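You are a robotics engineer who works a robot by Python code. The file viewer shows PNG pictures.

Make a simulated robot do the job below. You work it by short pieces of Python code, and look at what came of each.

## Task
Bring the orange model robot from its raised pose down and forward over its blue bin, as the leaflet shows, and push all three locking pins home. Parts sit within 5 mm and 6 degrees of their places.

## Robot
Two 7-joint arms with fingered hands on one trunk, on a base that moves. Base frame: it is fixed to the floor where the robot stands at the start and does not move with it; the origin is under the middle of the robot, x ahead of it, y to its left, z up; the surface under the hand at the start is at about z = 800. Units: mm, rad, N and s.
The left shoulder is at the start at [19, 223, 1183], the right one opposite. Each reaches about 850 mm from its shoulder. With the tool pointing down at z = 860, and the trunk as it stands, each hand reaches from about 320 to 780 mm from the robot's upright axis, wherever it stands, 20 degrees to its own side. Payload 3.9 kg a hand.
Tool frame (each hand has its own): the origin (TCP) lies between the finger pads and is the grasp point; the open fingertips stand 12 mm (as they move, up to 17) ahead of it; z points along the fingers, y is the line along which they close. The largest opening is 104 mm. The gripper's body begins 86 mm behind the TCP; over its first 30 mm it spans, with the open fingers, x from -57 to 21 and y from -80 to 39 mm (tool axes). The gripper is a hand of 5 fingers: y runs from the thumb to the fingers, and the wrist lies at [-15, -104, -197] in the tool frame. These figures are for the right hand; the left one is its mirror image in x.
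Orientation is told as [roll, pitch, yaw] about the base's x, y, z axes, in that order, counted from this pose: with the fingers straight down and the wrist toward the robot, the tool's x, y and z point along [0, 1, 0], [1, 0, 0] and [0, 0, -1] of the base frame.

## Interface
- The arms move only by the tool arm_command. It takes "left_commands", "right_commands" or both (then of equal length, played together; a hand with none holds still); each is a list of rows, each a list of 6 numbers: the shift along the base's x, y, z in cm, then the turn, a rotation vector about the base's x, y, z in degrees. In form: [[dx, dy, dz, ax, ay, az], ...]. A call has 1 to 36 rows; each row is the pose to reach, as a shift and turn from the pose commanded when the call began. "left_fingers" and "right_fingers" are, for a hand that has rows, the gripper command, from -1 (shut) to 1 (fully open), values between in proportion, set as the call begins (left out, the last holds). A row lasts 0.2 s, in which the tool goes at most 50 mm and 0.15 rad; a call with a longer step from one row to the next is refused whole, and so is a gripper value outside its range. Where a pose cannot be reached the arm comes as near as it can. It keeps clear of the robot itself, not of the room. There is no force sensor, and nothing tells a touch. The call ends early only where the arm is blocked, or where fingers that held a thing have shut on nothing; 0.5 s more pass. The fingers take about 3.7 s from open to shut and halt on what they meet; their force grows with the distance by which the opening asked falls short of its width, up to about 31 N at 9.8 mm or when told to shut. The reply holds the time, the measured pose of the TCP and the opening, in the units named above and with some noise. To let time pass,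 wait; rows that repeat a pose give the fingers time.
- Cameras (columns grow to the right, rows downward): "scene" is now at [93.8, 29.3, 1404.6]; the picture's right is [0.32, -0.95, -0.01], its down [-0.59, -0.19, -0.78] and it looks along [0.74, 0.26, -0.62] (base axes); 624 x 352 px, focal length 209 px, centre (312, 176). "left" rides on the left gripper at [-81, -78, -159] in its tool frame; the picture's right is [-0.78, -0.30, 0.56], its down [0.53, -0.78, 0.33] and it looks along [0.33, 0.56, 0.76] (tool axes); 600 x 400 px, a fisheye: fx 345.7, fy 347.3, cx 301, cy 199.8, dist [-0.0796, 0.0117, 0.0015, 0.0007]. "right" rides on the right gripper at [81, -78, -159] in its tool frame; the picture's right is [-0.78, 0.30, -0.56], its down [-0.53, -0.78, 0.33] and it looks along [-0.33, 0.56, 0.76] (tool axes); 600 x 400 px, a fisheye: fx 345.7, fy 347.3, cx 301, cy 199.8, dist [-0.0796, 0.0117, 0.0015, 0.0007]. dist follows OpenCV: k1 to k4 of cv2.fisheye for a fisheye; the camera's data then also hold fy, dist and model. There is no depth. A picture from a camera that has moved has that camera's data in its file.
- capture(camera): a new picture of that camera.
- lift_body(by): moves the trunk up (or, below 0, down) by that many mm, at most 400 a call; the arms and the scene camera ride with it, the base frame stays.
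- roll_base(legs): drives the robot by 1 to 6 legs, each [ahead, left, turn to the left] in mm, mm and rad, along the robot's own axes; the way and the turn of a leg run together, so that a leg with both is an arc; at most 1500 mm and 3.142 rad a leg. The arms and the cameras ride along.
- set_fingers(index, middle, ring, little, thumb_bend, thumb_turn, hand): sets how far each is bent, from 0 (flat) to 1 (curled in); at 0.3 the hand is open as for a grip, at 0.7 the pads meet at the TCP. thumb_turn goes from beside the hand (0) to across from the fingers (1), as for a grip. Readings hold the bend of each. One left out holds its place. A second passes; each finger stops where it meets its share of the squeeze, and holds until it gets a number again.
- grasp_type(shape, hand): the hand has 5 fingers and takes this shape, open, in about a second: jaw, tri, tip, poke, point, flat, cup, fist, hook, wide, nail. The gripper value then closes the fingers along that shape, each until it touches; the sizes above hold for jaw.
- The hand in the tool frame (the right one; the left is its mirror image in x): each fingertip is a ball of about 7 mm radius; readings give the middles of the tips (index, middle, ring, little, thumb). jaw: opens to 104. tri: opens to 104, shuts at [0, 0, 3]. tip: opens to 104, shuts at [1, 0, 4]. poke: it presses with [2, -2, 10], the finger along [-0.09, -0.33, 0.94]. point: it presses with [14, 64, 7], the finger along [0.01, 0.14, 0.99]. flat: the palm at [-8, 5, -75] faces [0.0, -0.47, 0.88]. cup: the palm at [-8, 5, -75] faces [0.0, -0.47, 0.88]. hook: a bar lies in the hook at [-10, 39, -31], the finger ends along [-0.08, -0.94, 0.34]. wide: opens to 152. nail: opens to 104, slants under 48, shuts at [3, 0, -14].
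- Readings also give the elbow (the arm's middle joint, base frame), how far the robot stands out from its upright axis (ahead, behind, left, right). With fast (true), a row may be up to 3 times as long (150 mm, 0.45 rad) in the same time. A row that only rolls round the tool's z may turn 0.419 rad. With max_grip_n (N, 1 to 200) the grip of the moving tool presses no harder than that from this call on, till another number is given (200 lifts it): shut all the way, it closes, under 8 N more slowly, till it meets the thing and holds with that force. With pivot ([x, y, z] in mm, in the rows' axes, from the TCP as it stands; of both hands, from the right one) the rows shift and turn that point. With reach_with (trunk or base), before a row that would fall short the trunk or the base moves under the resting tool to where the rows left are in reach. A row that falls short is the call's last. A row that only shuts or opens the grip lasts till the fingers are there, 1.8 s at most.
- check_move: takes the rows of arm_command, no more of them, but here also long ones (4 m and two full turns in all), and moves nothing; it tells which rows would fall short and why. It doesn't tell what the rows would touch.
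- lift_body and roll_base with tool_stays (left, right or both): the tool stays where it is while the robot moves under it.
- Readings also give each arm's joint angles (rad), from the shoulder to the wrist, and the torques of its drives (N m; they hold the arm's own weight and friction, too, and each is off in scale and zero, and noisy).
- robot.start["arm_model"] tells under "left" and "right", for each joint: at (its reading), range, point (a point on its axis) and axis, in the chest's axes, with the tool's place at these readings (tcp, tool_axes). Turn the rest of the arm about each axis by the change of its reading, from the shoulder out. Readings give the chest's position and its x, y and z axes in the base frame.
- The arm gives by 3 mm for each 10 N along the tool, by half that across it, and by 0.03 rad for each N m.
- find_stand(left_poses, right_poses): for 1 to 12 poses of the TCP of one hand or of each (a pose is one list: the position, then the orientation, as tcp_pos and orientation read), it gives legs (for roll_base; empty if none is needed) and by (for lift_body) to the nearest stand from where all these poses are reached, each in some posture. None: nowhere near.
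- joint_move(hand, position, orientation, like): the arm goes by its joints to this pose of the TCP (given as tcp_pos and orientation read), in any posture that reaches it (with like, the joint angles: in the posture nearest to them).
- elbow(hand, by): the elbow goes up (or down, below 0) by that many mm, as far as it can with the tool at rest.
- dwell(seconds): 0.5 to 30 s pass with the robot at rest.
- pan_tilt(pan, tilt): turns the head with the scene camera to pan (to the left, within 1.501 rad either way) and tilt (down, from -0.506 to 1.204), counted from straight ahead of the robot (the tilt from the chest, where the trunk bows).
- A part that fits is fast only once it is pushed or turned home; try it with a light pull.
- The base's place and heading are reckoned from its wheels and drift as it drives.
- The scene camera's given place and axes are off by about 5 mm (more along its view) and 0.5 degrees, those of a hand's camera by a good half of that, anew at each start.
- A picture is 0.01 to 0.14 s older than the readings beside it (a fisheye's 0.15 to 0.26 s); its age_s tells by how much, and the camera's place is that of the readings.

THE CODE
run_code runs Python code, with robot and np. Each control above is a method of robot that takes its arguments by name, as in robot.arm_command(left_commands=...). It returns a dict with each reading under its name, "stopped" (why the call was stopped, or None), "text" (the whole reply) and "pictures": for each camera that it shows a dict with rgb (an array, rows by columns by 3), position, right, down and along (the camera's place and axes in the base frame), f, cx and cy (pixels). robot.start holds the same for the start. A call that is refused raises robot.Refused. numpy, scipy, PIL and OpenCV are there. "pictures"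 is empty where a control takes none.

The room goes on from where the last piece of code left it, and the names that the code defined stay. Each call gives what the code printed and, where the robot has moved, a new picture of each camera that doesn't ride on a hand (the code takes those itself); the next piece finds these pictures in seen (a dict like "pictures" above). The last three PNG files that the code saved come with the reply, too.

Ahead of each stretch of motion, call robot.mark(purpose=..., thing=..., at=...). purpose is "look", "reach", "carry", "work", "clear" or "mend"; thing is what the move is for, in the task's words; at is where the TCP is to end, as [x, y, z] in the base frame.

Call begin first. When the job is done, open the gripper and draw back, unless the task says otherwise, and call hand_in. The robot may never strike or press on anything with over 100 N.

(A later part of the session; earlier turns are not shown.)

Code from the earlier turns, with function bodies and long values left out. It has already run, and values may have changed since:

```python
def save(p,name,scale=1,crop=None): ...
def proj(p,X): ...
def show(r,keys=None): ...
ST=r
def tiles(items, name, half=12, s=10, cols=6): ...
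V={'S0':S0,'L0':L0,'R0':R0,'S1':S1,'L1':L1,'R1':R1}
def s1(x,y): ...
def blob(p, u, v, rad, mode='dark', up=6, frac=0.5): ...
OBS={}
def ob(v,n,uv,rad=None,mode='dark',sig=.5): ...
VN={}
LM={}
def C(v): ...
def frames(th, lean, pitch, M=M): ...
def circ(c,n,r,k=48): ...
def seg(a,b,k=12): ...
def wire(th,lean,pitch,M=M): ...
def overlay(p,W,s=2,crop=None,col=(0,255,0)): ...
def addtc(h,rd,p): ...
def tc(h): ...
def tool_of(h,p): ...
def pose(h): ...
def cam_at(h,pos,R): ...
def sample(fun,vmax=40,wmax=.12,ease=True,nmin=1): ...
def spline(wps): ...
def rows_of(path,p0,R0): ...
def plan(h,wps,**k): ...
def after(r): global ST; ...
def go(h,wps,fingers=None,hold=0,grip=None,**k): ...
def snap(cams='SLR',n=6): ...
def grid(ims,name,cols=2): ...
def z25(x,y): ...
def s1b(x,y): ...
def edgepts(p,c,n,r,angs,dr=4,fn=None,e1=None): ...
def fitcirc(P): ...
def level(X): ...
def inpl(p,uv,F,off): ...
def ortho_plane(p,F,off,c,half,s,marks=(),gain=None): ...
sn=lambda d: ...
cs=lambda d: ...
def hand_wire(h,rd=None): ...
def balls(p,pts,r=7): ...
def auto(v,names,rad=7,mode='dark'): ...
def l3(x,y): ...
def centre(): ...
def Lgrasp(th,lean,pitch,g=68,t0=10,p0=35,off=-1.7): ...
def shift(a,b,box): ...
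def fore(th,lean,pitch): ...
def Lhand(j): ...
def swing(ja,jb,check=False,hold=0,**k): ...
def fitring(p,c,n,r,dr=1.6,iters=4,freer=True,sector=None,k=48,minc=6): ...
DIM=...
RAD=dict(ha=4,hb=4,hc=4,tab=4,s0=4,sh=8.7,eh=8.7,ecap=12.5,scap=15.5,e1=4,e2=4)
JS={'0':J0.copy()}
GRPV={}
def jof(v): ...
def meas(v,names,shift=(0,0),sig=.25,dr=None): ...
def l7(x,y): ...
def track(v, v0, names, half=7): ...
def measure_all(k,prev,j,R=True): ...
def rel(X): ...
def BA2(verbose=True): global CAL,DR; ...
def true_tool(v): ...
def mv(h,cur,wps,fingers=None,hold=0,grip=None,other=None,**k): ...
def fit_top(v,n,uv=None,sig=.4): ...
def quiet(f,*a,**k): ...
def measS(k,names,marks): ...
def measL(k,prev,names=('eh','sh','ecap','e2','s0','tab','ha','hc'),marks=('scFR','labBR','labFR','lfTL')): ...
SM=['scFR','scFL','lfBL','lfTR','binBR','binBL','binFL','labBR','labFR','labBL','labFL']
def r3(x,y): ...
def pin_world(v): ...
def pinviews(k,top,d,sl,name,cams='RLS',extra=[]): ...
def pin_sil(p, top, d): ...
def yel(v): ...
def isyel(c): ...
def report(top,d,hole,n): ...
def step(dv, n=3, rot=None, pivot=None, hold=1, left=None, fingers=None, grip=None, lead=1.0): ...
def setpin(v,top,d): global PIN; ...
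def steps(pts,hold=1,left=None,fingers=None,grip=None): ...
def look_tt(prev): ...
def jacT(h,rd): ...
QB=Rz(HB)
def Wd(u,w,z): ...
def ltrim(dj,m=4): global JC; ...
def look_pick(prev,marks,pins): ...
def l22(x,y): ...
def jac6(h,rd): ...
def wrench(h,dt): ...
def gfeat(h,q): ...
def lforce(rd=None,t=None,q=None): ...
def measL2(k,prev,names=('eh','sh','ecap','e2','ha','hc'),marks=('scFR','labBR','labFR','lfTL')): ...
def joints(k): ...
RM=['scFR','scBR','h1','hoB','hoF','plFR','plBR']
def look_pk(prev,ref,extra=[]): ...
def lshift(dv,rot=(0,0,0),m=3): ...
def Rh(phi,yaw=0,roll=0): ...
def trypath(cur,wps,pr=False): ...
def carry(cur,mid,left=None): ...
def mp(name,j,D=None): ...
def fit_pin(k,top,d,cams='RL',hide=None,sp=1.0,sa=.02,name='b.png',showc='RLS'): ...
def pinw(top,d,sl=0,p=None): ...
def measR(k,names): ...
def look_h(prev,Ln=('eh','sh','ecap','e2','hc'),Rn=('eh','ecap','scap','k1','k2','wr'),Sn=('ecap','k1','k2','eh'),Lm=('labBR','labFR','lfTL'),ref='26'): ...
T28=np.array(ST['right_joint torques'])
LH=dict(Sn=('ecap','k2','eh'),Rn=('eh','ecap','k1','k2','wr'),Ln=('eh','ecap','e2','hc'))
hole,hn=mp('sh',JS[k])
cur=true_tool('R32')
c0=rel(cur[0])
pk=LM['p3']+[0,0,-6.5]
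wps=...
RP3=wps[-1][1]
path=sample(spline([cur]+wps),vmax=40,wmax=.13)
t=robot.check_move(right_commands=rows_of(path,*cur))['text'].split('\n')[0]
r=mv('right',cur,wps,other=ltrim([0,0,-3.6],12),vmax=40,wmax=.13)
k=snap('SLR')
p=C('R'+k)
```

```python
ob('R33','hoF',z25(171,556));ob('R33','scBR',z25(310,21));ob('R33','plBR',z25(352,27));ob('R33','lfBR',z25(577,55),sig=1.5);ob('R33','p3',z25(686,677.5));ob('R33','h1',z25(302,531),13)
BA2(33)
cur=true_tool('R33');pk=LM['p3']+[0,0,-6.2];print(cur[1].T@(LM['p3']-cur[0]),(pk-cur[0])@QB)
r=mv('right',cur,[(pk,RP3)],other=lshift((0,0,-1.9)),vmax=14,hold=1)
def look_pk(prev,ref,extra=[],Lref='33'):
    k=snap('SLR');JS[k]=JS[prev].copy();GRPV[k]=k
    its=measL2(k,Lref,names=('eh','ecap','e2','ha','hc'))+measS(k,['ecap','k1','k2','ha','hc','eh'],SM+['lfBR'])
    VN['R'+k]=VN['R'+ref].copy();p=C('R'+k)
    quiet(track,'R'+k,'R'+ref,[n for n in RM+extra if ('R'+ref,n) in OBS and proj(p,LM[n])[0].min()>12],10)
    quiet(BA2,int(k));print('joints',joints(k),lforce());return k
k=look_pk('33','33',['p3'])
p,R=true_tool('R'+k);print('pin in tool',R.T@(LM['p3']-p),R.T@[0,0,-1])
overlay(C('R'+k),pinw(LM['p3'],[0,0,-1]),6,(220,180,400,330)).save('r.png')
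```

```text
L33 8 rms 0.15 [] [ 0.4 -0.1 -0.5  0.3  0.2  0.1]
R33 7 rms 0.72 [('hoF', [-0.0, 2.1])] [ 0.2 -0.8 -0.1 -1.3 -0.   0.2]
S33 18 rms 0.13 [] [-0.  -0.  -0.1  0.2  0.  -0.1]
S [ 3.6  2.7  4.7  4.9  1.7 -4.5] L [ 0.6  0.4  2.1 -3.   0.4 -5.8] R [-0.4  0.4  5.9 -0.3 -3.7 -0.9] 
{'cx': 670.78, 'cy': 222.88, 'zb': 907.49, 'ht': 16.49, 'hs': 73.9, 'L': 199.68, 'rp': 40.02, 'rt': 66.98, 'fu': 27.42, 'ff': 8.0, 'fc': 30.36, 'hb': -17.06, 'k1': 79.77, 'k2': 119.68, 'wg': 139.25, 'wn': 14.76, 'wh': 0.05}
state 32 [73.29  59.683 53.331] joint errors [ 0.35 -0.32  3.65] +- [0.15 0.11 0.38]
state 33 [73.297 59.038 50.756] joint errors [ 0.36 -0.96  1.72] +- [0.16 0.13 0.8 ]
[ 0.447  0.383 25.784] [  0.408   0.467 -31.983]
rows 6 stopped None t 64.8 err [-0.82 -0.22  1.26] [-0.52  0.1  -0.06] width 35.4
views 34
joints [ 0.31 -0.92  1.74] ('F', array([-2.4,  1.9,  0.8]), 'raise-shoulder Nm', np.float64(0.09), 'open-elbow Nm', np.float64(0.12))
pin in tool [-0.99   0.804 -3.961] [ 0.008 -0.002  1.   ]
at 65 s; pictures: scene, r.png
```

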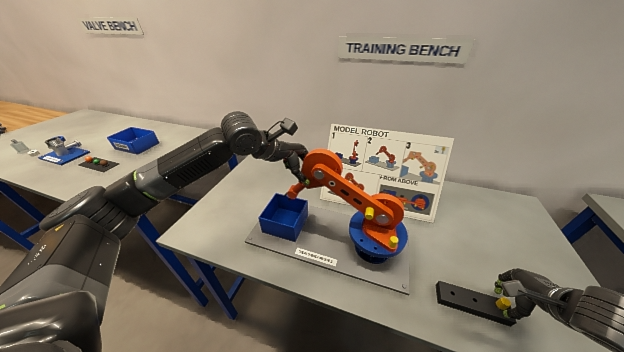

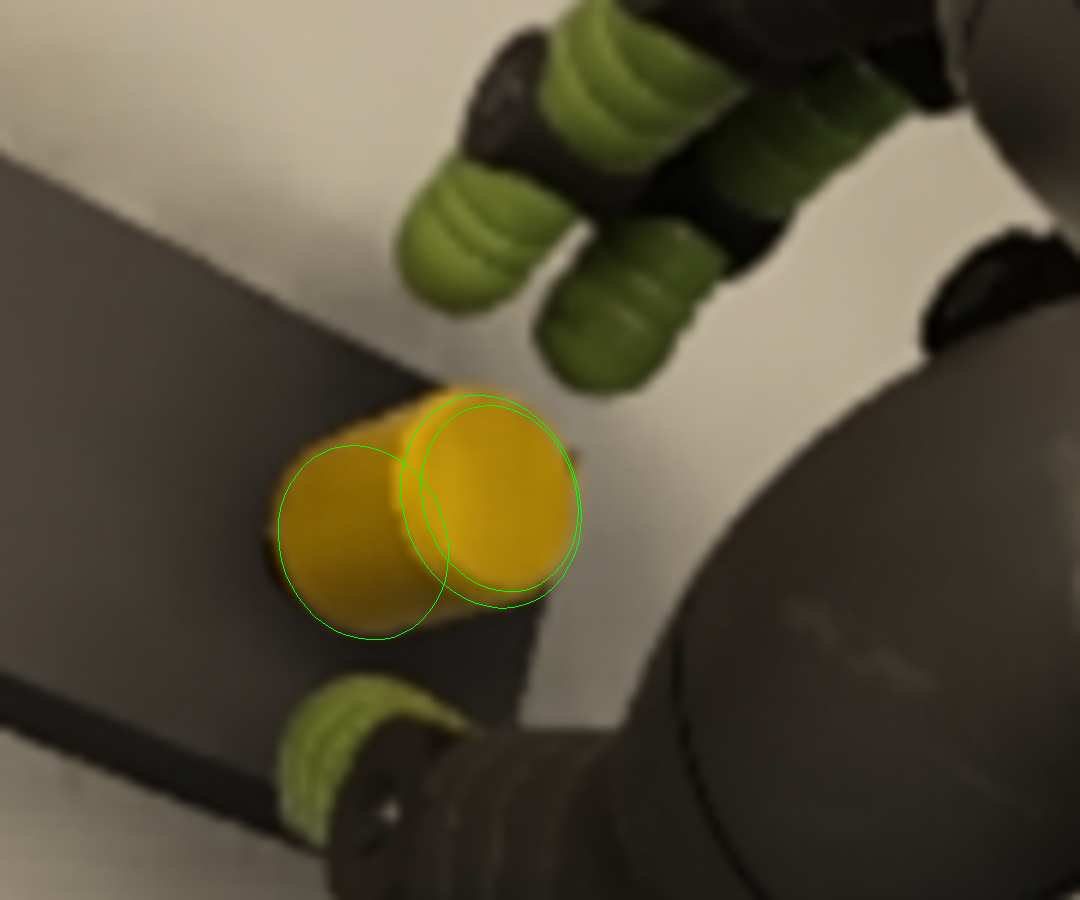

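```python
r=steps([(.9,-.5,-2)],hold=6,fingers=-1,grip=18);show(r,['right_f'])
k=look_pk('34','33',[])
p,R=true_tool('R'+k);print('pin in tool',R.T@(LM['p3']-p),R.T@[0,0,-1])
overlay(C('R'+k),pinw(LM['p3'],[0,0,-1]),6,(220,180,400,330)).save('r.png')
cur=true_tool('R'+k)
eh=mp('eh',[DIM['hb']+90.3,59.5,50])[0];e_=rel(eh);print(e_)
RE=Rh(90,0,-20)
mid=[(Wd(-83,-262,922),Rh(18,3,-1.5)),(Wd(-92,-165,955),Rh(50,15,-5)),(Wd(-106,-60,996),Rh(77,14,-12)),(Wd(-122,50,1036),Rh(87,6,-18)),(Wd(-96,e_[1],e_[2]),RE)]
trypath(cur,[(cur[0]+[0,0,38],cur[1])]+mid+[(Wd(-70,e_[1],e_[2]),RE),(Wd(-36,e_[1],e_[2]),RE)],True)
print('left cam',rel(V['L'+k]['position']),'left tips',rel(hand_wire('left')))
pl,Rl=pose('left');print('left wrist',rel(pl+Rl@[15,-104,-197]),'thumb mid',rel(pl+Rl@[-5,-35,-60]))
```

```text
stopped None t 66.7 moved [ 1.15  0.06 -1.48] width 8.9 tq [9.47, 0.14, 6.15, 1.43, -0.57, 0.19, -0.04] dtq [-0.27  0.57 -0.09  0.12  0.07 -0.1  -0.1 ]
stopped None
right_fingertips [[8.8, 10.2, 5.2], [-8.8, 11.6, 3.9], [-24.5, -7.6, -61.7], [-35.6, -8.2, -67.9], [0.5, -15.1, 2.1]]
views 35
joints [ 0.47 -0.98  1.6 ] ('F', array([-2. ,  1.2,  0.9]), 'raise-shoulder Nm', np.float64(0.12), 'open-elbow Nm', np.float64(0.09))
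pin in tool [-1.257 -0.168 -6.062] [ 0.004 -0.003  1.   ]
[ -28.411  137.429 1062.432]
22 every row is in reach
[ -79. -309.  868.] tip [ -79. -309.  817.] [ 1.35  1.32 -1.69  2.09  0.71 -0.95  1.18] 0.0 wrist [-185. -314. 1065.] elb [-397. -511. 1154.] cam [-150. -220. 1027.]
[ -79. -309.  895.] tip [ -79. -309.  844.] [ 1.26  1.34 -1.5   2.12  0.78 -1.03  1.1 ] 0.0 wrist [-185. -314. 1092.] elb [-405. -513. 1151.] cam [-150. -220. 1054.]
[ -80. -292.  911.] tip [ -75. -293.  860.] [ 1.15  1.36 -1.39  2.21  0.64 -1.01  1.15] 0.0 wrist [-207. -301. 1095.] elb [-415. -515. 1146.] cam [-173. -206. 1059.]
[ -82. -275.  917.] tip [ -70. -276.  868.] [ 1.02  1.37 -1.31  2.28  0.44 -0.98  1.23] 0.0 wrist [-229. -289. 1085.] elb [-422. -516. 1140.] cam [-196. -193. 1052.]
[ -84. -256.  924.] tip [ -66. -257.  877.] [ 0.9   1.37 -1.25  2.34  0.23 -0.95  1.32] 0.0 wrist [-248. -278. 1074.] elb [-427. -516. 1132.] cam [-217. -181. 1045.]
[ -85. -238.  932.] tip [ -62. -236.  886.] [ 0.78  1.36 -1.19  2.38  0.01 -0.92  1.4 ] 0.0 wrist [-264. -270. 1061.] elb [-431. -515. 1123.] cam [-235. -170. 1036.]
[ -87. -218.  938.] tip [ -59. -215.  895.] [ 0.65  1.34 -1.14  2.4  -0.21 -0.9   1.48] 0.0 wrist [-278. -262. 1046.] elb [-434. -513. 1110.] cam [-252. -161. 1024.]
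[ -89. -198.  944.] tip [ -56. -193.  905.] [ 0.52  1.29 -1.08  2.41 -0.44 -0.88  1.55] 0.0 wrist [-288. -253. 1029.] elb [-437. -509. 1092.] cam [-265. -150. 1011.]
[ -91. -175.  951.] tip [ -54. -169.  917.] [ 0.41  1.22 -1.02  2.4  -0.67 -0.87  1.59] 0.0 wrist [-297. -240. 1011.] elb [-439. -501. 1066.] cam [-276. -136.  996.]
[ -94. -151.  960.] tip [ -53. -143.  930.] [ 0.3   1.13 -0.98  2.38 -0.88 -0.87  1.61] 0.0 wrist [-303. -222.  992.] elb [-443. -487. 1034.] cam [-284. -117.  982.]
[ -97. -128.  969.] tip [ -53. -119.  945.] [ 0.23  1.02 -0.95  2.35 -1.1  -0.85  1.63] 0.0 wrist [-307. -203.  974.] elb [-448. -470. 1002.] cam [-289.  -98.  967.]
[-100. -103.  979.] tip [-53. -93. 961.] [ 0.19  0.91 -0.94  2.3  -1.31 -0.84  1.66] 0.0 wrist [-308. -181.  957.] elb [-451. -448.  973.] cam [-291.  -76.  952.]
[-104.  -72.  992.] tip [-56. -62. 979.] [ 0.19  0.79 -0.98  2.25 -1.49 -0.84  1.64] 0.0 wrist [-308. -150.  944.] elb [-446. -420.  944.] cam [-291.  -45.  941.]
[-109.  -38. 1004.] tip [-60. -30. 995.] [ 0.21  0.67 -1.02  2.23 -1.56 -0.85  1.54] 0.0 wrist [-311. -114.  943.] elb [-439. -388.  920.] cam [-291.  -10.  939.]
[-115.   -5. 1016.] tip [ -65.    2. 1010.] [ 0.23  0.55 -1.07  2.19 -1.62 -0.86  1.43] 0.0 wrist [-314.  -77.  944.] elb [-430. -354.  900.] cam [-291.   27.  939.]
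[-120.   28. 1028.] tip [ -70.   34. 1025.] [ 0.26  0.43 -1.12  2.15 -1.66 -0.89  1.32] 0.0 wrist [-317.  -39.  947.] elb [-419. -318.  886.] cam [-291.   64.  941.]
[-122.   62. 1040.] tip [ -71.   66. 1038.] [ 0.3   0.31 -1.17  2.09 -1.66 -0.92  1.21] 0.0 wrist [-319.   -1.  954.] elb [-405. -281.  877.] cam [-289.  102.  947.]
[-119.   96. 1051.] tip [ -68.   98. 1050.] [ 0.36  0.19 -1.22  2.01 -1.66 -0.97  1.12] 0.0 wrist [-316.   39.  962.] elb [-387. -243.  876.] cam [-282.  140.  954.]
[-107.  128. 1061.] tip [ -56.  128. 1060.] [ 0.44  0.09 -1.26  1.9  -1.63 -1.03  1.08] 0.0 wrist [-305.   77.  968.] elb [-362. -208.  883.] cam [-267.  177.  960.]
[ -75.  138. 1062.] tip [ -24.  138. 1062.] [ 0.54  0.06 -1.26  1.81 -1.58 -1.06  1.12] 0.0 wrist [-273.   88.  969.] elb [-334. -200.  897.] cam [-234.  187.  961.]
[ -49.  137. 1062.] tip [   2.  137. 1062.] [ 0.61  0.07 -1.26  1.74 -1.54 -1.06  1.18] 0.0 wrist [-246.   88.  969.] elb [-314. -202.  910.] cam [-208.  187.  961.]
[ -36.  137. 1062.] tip [  15.  137. 1062.] [ 0.65  0.07 -1.27  1.71 -1.51 -1.07  1.2 ] 0.0 wrist [-233.   88.  969.] elb [-304. -202.  917.] cam [-195.  187.  961.]
   my ik end [ 0.65  0.07 -1.27  1.71 -1.51 -1.07  1.2 ] 0.0 max j4 2.41 elbow [-304. -202.  917.]
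left cam [ -76.528  214.207 1216.6  ] left tips [[  15.001  201.698 1038.729]
 [  15.774  216.145 1029.903]
 [  -1.195  263.617 1084.064]
 [  -2.148  277.055 1083.437]
 [ -12.895  209.963 1033.935]]
left wrist [-100.008  317.915 1205.482] thumb mid [ -33.134  235.483 1092.953]
at 67 s; pictures: scene, r.png
```

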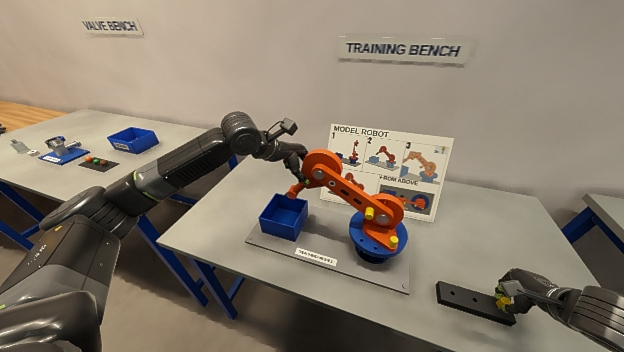

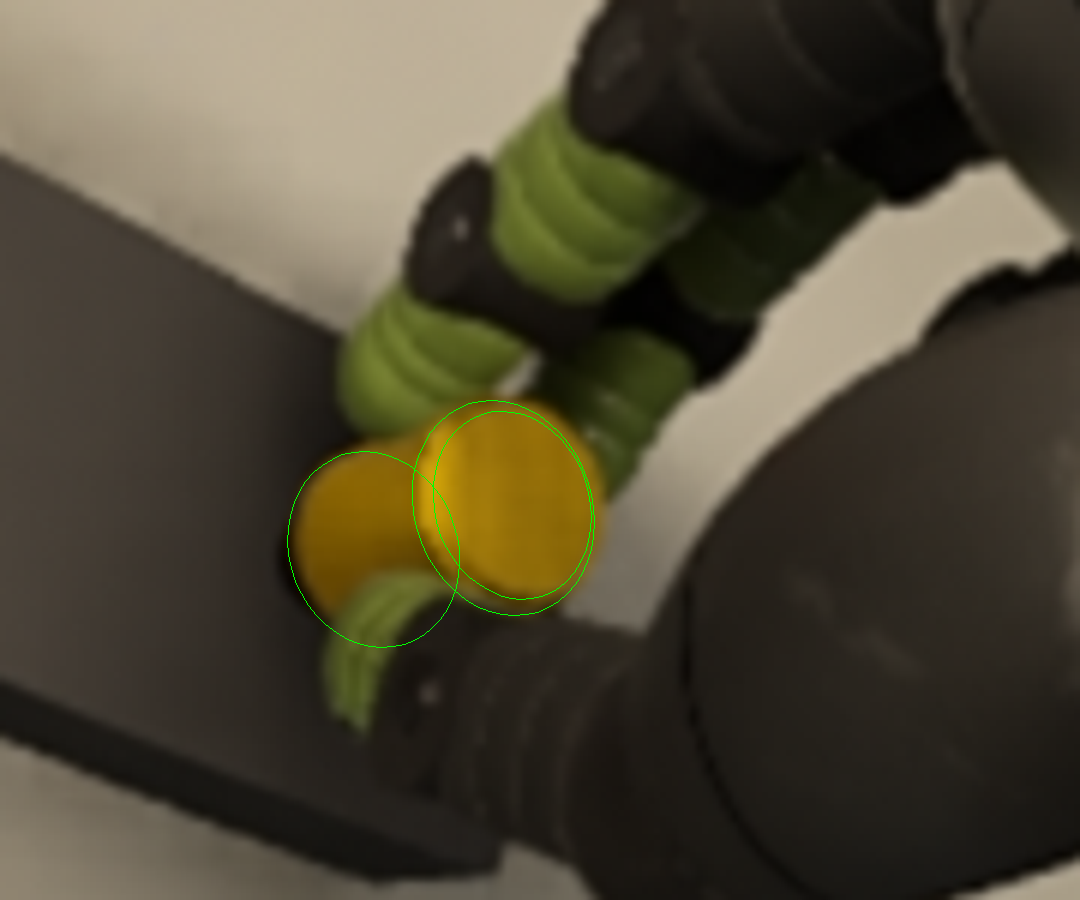

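```python
setpin('R35',LM['p3']+[0,0,.8],np.array([0,0,-1.]))
robot.mark(purpose='carry',thing='third locking pin',at=[round(float(x)) for x in eh-QB[:,0]*17])
mid[-1]=(Wd(-93,e_[1]-1.5,e_[2]-1),RE)
r=carry(cur,mid,lshift((1.2,2.3,-1.7),m=10));show(r,['right_j']);print(rel(r['right_elbow']))
k=snap('SLR');JS[k]=JS['35'].copy();GRPV[k]=k
overlay(C('R'+k),[circ(*mp(n,JS[k]),RAD.get(n,4)) for n in ('eh','ecap','scap','k1','k2','wr','e0')],2.5).save('r.png');save(V['L'+k],'l.png',5,(370,140,600,400))
```

```text
23 every row is in reach
None 72.3 [-0.3   -0.857 -1.907] [0.027 0.14  0.028] 8.9
stopped None
right_joint angles [1.026, 0.098, -1.787, 1.859, -1.225, -1.635, 1.183]
right_joint torques [12.17, -3.25, 5.56, 4.23, -1.08, -0.03, 0.07]
[-221.91  -209.994 1002.   ]
views 36
at 72 s; pictures: scene, r.png, l.png
```

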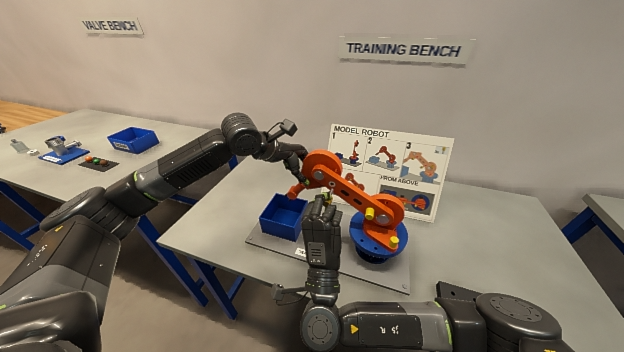

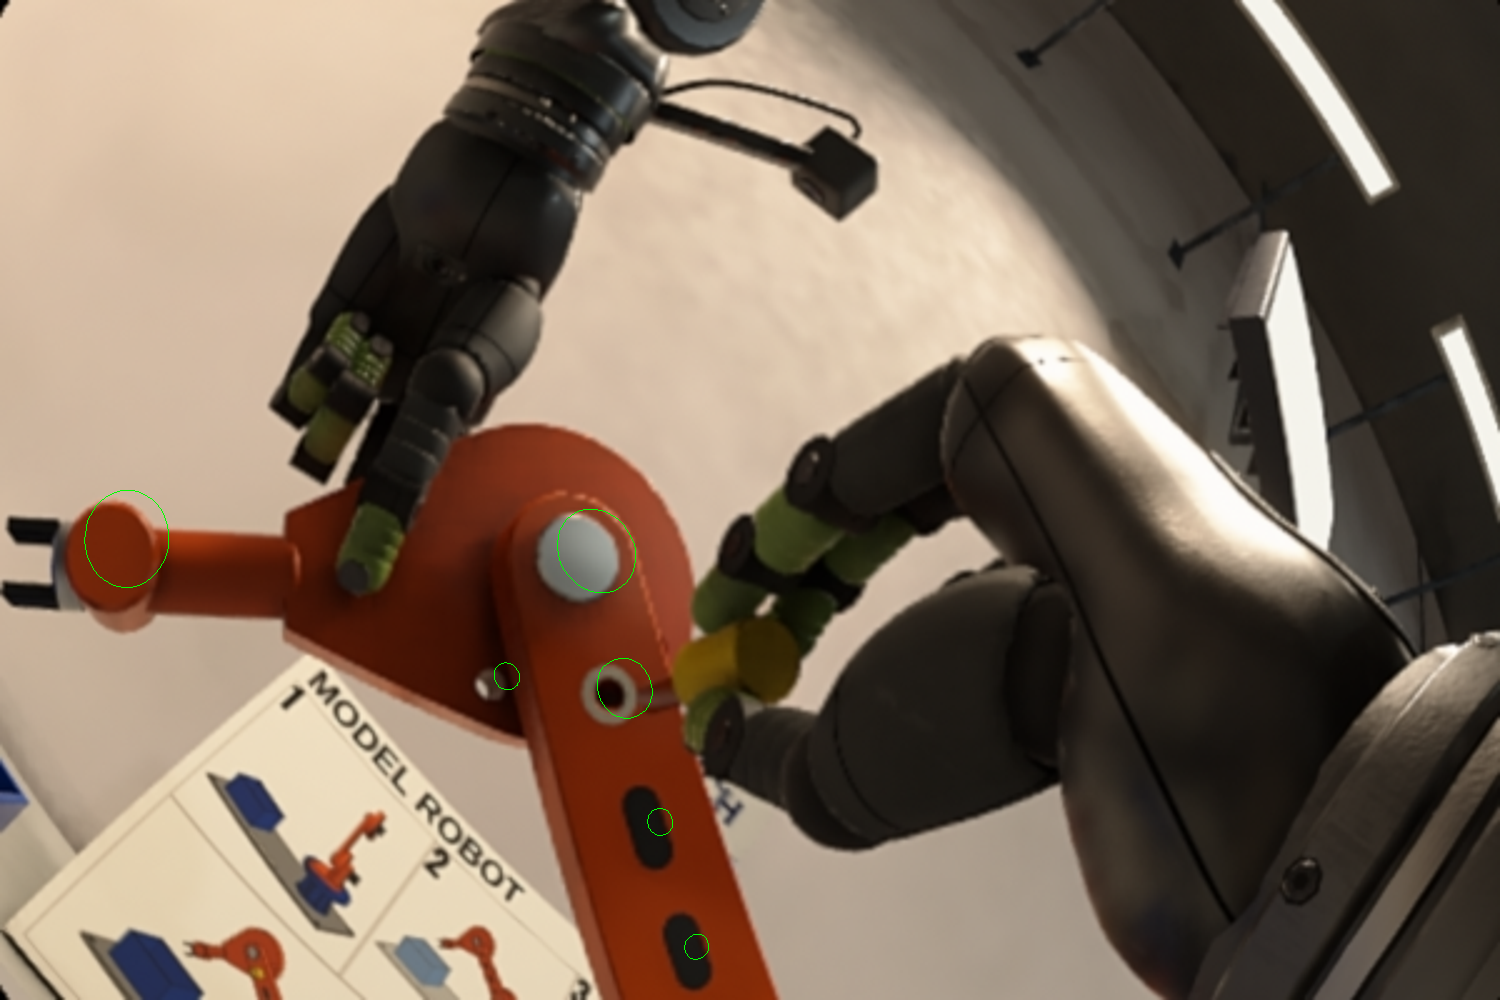

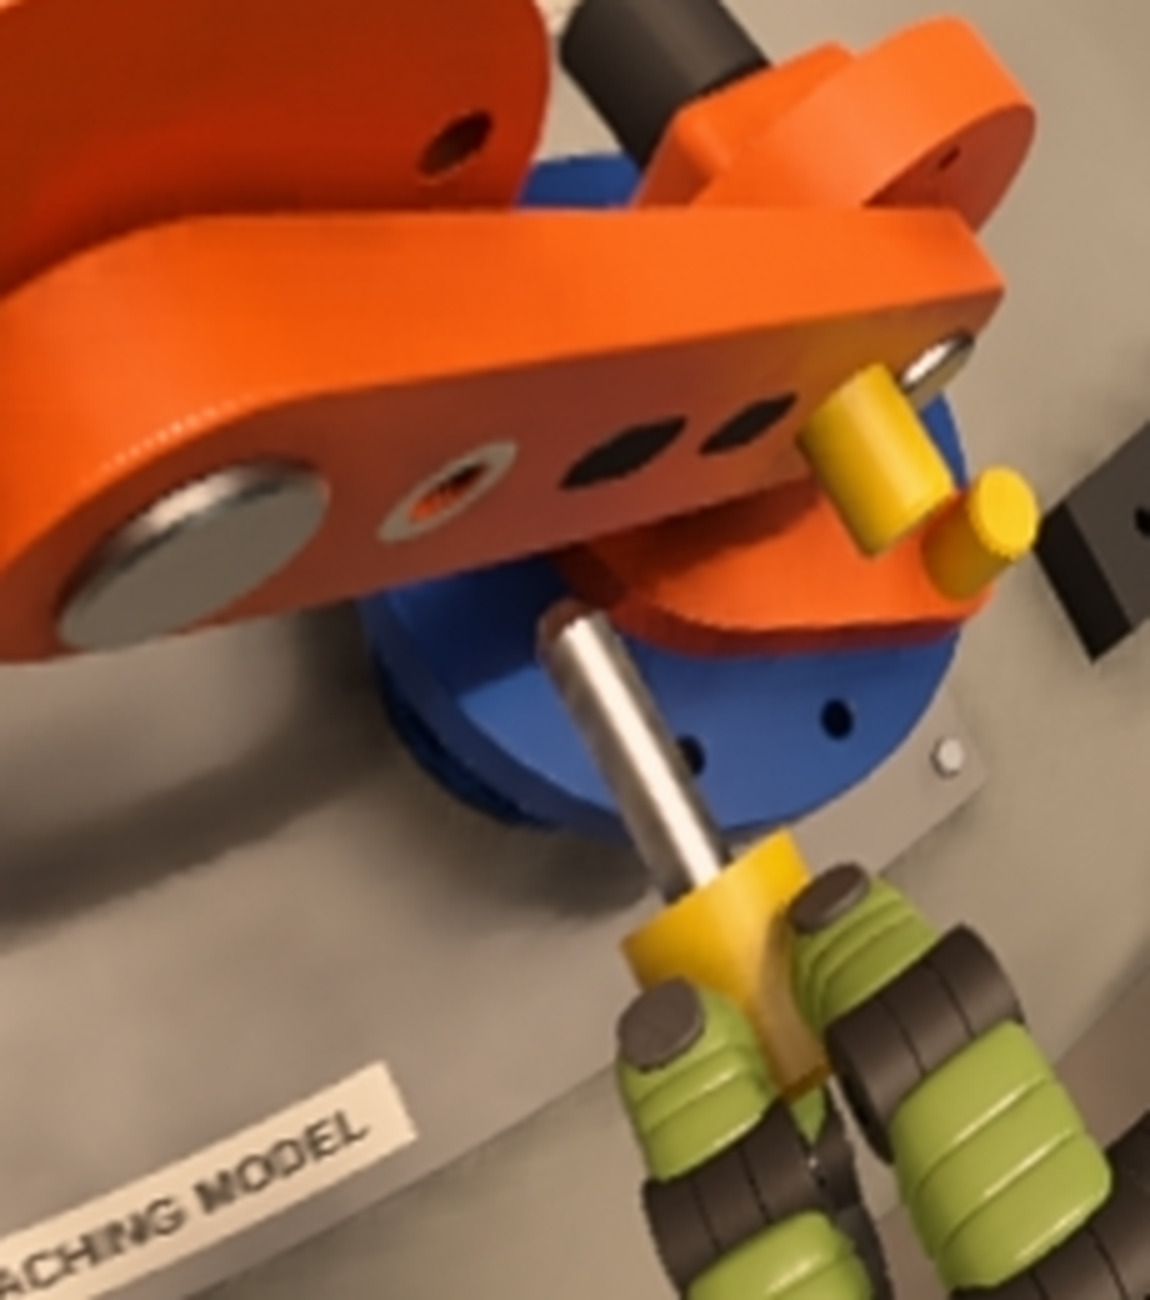

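```python
JS['36']=JS['36']+[0,.7,-.3]
measL2('36','33',names=('eh','ecap','e2','ha'));its=meas('L36',['eh','ecap','e2','ha'])+measS('36',['ecap','k1','k2','ha','hc','eh'],['scFR','scFL','lfBL','lfTR','binBR','binBL','binFL','lfBR'])
ob('L36','scFR',(370+948.5/5-.5,140+756.5/5-.5))
for n,uv in dict(eh=(610,695),ecap=(579,556),k2=(648,828),k1=(688,952),e0=(489,685),wr=(110,556)).items(): ob('R36',n,z25(*uv))
its+=meas('R36',['eh','ecap','k1','k2','e0','wr']);track('R36','R26',['lfTL'],10)
BA2(36);tiles(its,'a.png',half=24,s=4,cols=8);print(lforce())
hole,hn=mp('eh',JS['36']);print(-hn@QB)
report(*pin_world('R36'),hole,hn)
top,d=fit_pin('36',*pin_world('R36'),hide=(hole,hn));report(top,d,hole,hn)
top,d=fit_pin('36',top,d,hide=(hole,hn));report(top,d,hole,hn)
```

```text
R36 lfTL [-0.62  1.62] 0.76 | 
L36 8 rms 0.32 [] [ 0.7  0.8 -0.2  0.3 -0.4  0.7]
R36 6 rms 0.22 [] [-0.5 -0.   1.1 -0.7 -1.6 -0.4]
S36 12 rms 0.11 [] [-0.   0.  -0.   0.1  0.1  0.1]
S [ 3.6  3.   4.5  5.3  1.6 -4.5] L [ 0.3  0.5  2.2 -2.9  0.8 -6. ] R [-0.4  0.3  5.9 -0.2 -3.7 -1.2] 
{'cx': 670.81, 'cy': 222.8, 'zb': 907.3, 'ht': 16.55, 'hs': 73.97, 'L': 199.73, 'rp': 40.05, 'rt': 67.03, 'fu': 27.43, 'ff': 7.99, 'fc': 30.34, 'hb': -17.06, 'k1': 79.83, 'k2': 119.72, 'wg': 139.17, 'wn': 14.81, 'wh': -0.01}
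state 35 [73.392 59.078 50.792] joint errors [ 0.45 -0.92  1.71] +- [0.16 0.13 0.79]
state 36 [73.058 60.117 51.979] joint errors [0.11 0.12 1.86] +- [0.15 0.11 0.27]
('F', array([-2.2,  7.3,  1.1]), 'raise-shoulder Nm', np.float64(-0.14), 'open-elbow Nm', np.float64(0.37))
[1.    0.004 0.   ]
tip-hole (u,w,z) [-15.75  -4.46   0.14] top-hole [-72.75  -4.64   0.4 ] axis [ 1.     0.003 -0.005] off deg 0.27
tip-hole (u,w,z) [-15.89  -4.95  -0.42] top-hole [-72.88  -4.47   0.52] axis [ 1.    -0.009 -0.016] off deg 1.18
tip-hole (u,w,z) [-15.92  -4.97  -0.5 ] top-hole [-72.91  -4.4    0.69] axis [ 1.    -0.01  -0.021] off deg 1.44
at 72 s; pictures: a.png, b.png
```

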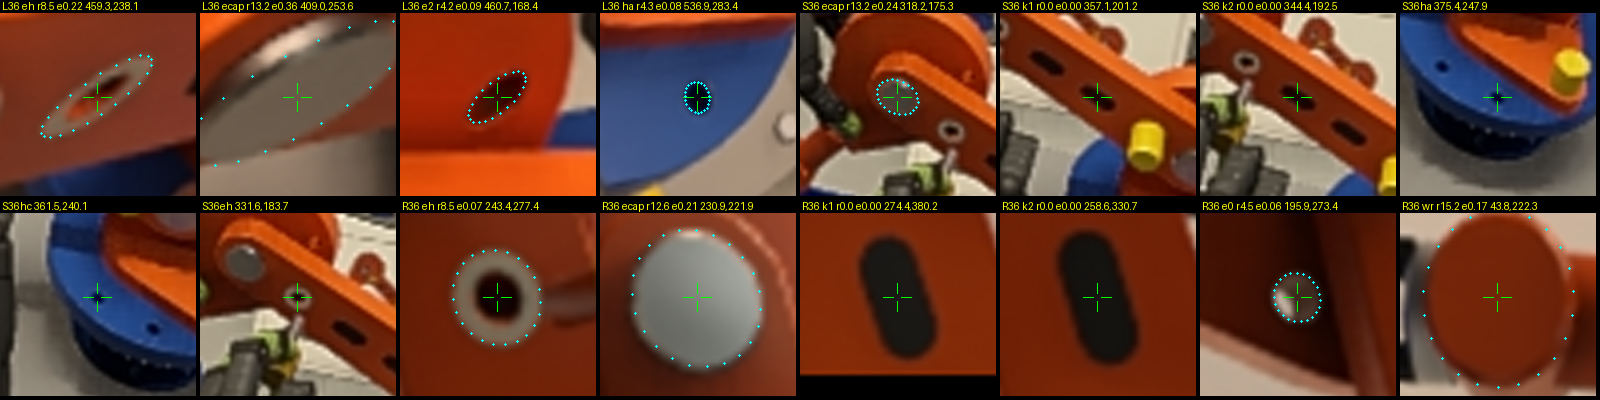

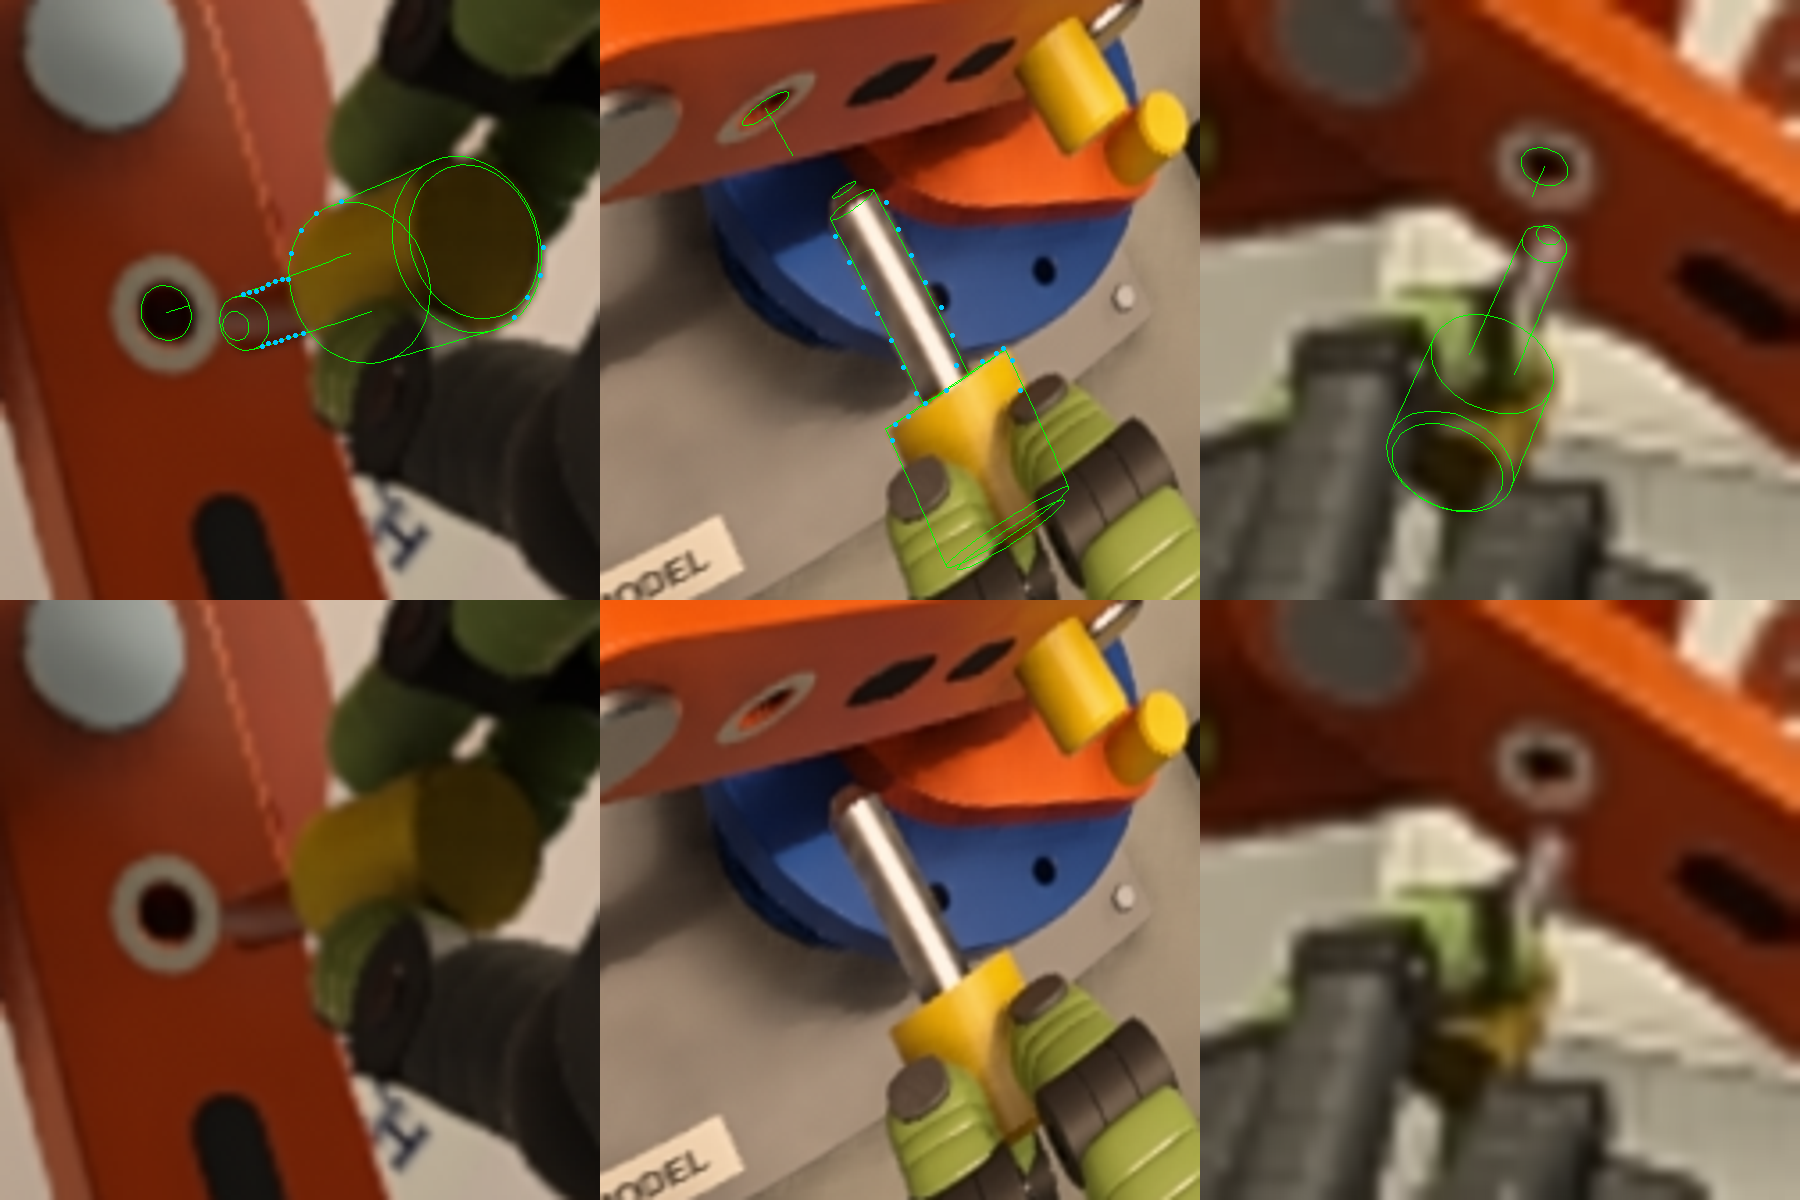

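```python
setpin('R36',top,d)
robot.mark(purpose='work',thing='third locking pin: push home in the elbow',at=[round(float(x)) for x in hole+hn*17])
steps([(5,3,-.2,0,-.6,.4),(10,4.4,-.3,0,-.9,.6),(13,4.4,-.3,0,-.9,.6)],hold=2,left=ltrim([0,0,-1.6],2))
def measR(k,names):
    v='R'+k;VN[v]=VN['R'+str(int(k)-1)]*.5;p=C(v);j=JS[jof(v)];use=[n for n in names if (lambda q:q.min()>22 and q[0]<578 and q[1]<381)(proj(p,mp(n,j)[0])[0])]
    uv=proj(p,mp('k2',j)[0])[0];sh_=np.array(blob(p,*blob(p,*uv,30),30))-uv
    if np.linalg.norm(sh_)>6: sh_=np.zeros(2)
    return meas(v,use,shift=sh_)
LE=dict(Sn=('ecap','k1','k2','ha','hc'),Rn=('ecap','k1','k2','wr','e0'),Ln=('ecap','e2','ha'),Lm=('scFR','labBR','labFR','lfTL'),ref='36')
k=look_h('36',**LE);hole,hn=mp('eh',JS[k])
top,d=fit_pin(k,*pin_world('R'+k),hide=(hole,hn));report(top,d,hole,hn);report(*pin_world('R'+k),hole,hn)
```

```text
stopped None t 73.3 moved [14.47  3.85  1.69] width 8.9 tq [12.83, -3.33, 5.73, 4.06, -1.0, -0.1, -0.05] dtq [ 0.66 -0.08  0.17 -0.17  0.08 -0.07 -0.12]
views 37
L37 7 rms 0.33 [] [-0.4  0.5 -0.   0.6  0.9 -0.4]
R37 4 rms 0.25 [] [-0.3 -1.  -0.4  1.2  0.1 -1.4]
S37 10 rms 0.11 [] [ 0.  -0.1  0.  -0.1 -0.  -0.1]
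joints [-0.34 -0.05  0.81] ('F', array([-1.3,  6.7,  0.7]), 'raise-shoulder Nm', np.float64(-0.19), 'open-elbow Nm', np.float64(0.33))
tip-hole (u,w,z) [-2.36 -1.84 -1.19] top-hole [-59.35  -1.85  -0.2 ] axis [ 1.     0.    -0.017] off deg 1.02
tip-hole (u,w,z) [-2.1  -2.08 -0.76] top-hole [-59.1   -1.95  -0.29] axis [ 1.    -0.002 -0.008] off deg 0.49
at 73 s; pictures: scene, a.png, b.png
```

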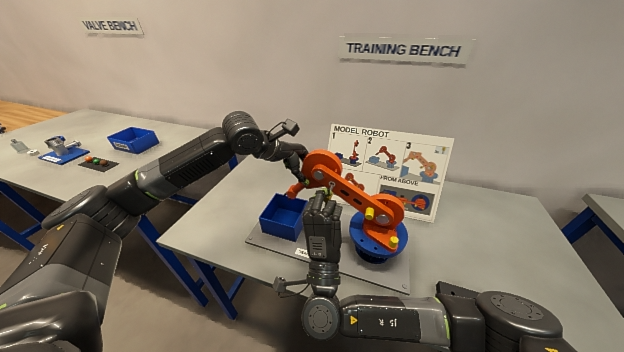

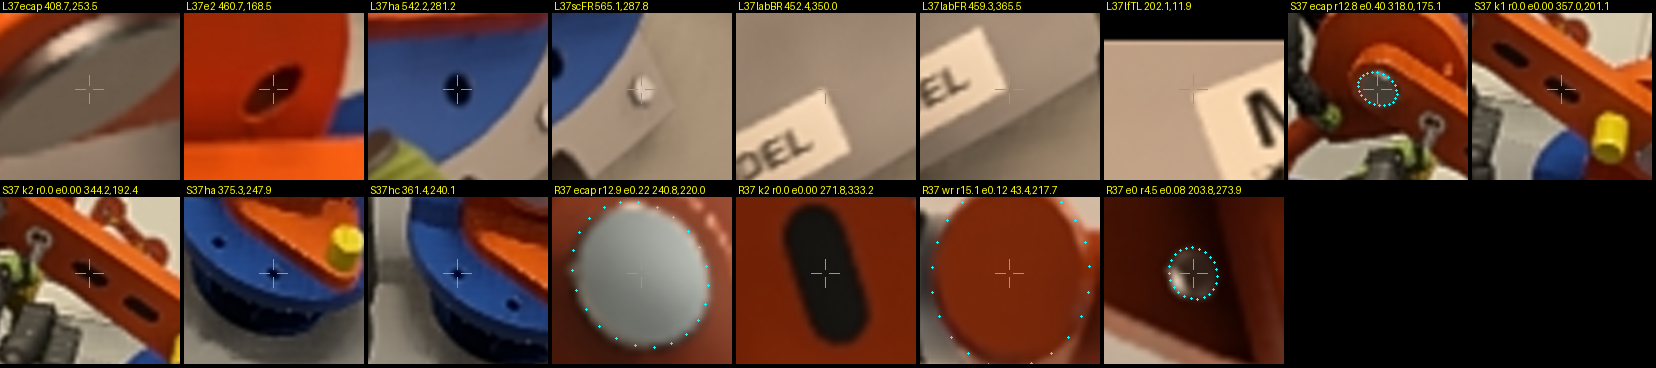

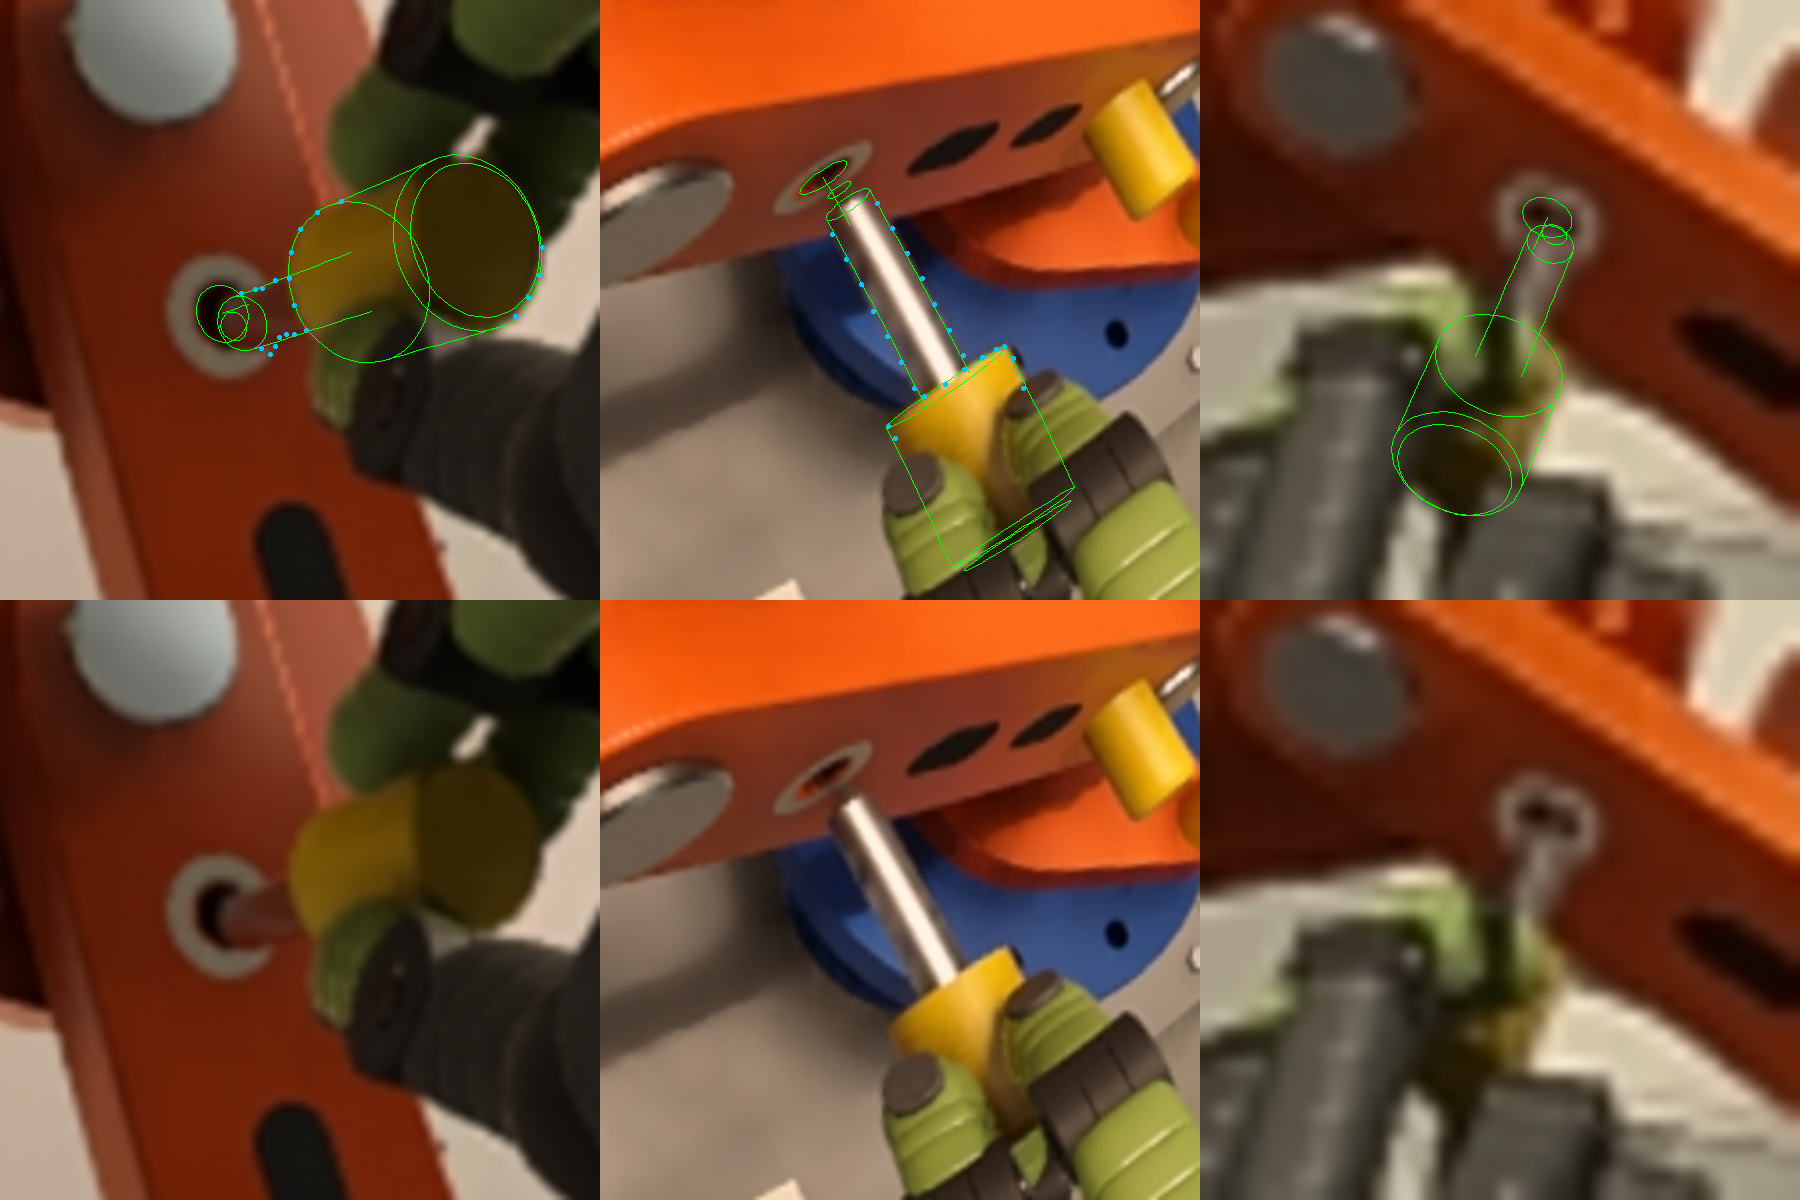

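```python
setpin('R37',top,d)
steps([(.6,1.9,1.05,0,-.2,0)],hold=1,left=ltrim([0.05,0,-.7],1))
k=look_h('37',**LE);hole,hn=mp('eh',JS[k])
top,d=fit_pin(k,*pin_world('R'+k),hide=(hole,hn));report(top,d,hole,hn);report(*pin_world('R'+k),hole,hn)
```

```text
stopped None t 73.8 moved [-0.03  1.09 -0.27] width 8.9 tq [13.23, -4.23, 6.02, 3.34, -0.93, 0.0, -0.05] dtq [ 0.4  -0.9   0.29 -0.72  0.07  0.1   0.  ]
views 38
L38 7 rms 0.40 [] [  1.    1.    0.6 -10.3   1.6   1.6]
R38 4 rms 0.17 [] [-0.5 -0.6 -0.3  2.1 -0.5 -0.4]
S38 10 rms 0.11 [] [-0.  -0.1  0.   0.1  0.1 -0.1]
joints [-0.26 -0.06  0.49] ('F', array([-3.1,  7.7,  0.3]), 'raise-shoulder Nm', np.float64(-0.33), 'open-elbow Nm', np.float64(0.36))
tip-hole (u,w,z) [-2.41 -1.13 -0.38] top-hole [-59.4   -0.36  -0.45] axis [ 1.    -0.014  0.001] off deg 0.61
tip-hole (u,w,z) [-2.52 -0.38 -1.34] top-hole [-59.52  -0.41  -0.36] axis [ 1.     0.001 -0.017] off deg 1.01
at 74 s; pictures: scene, a.png, b.png
```

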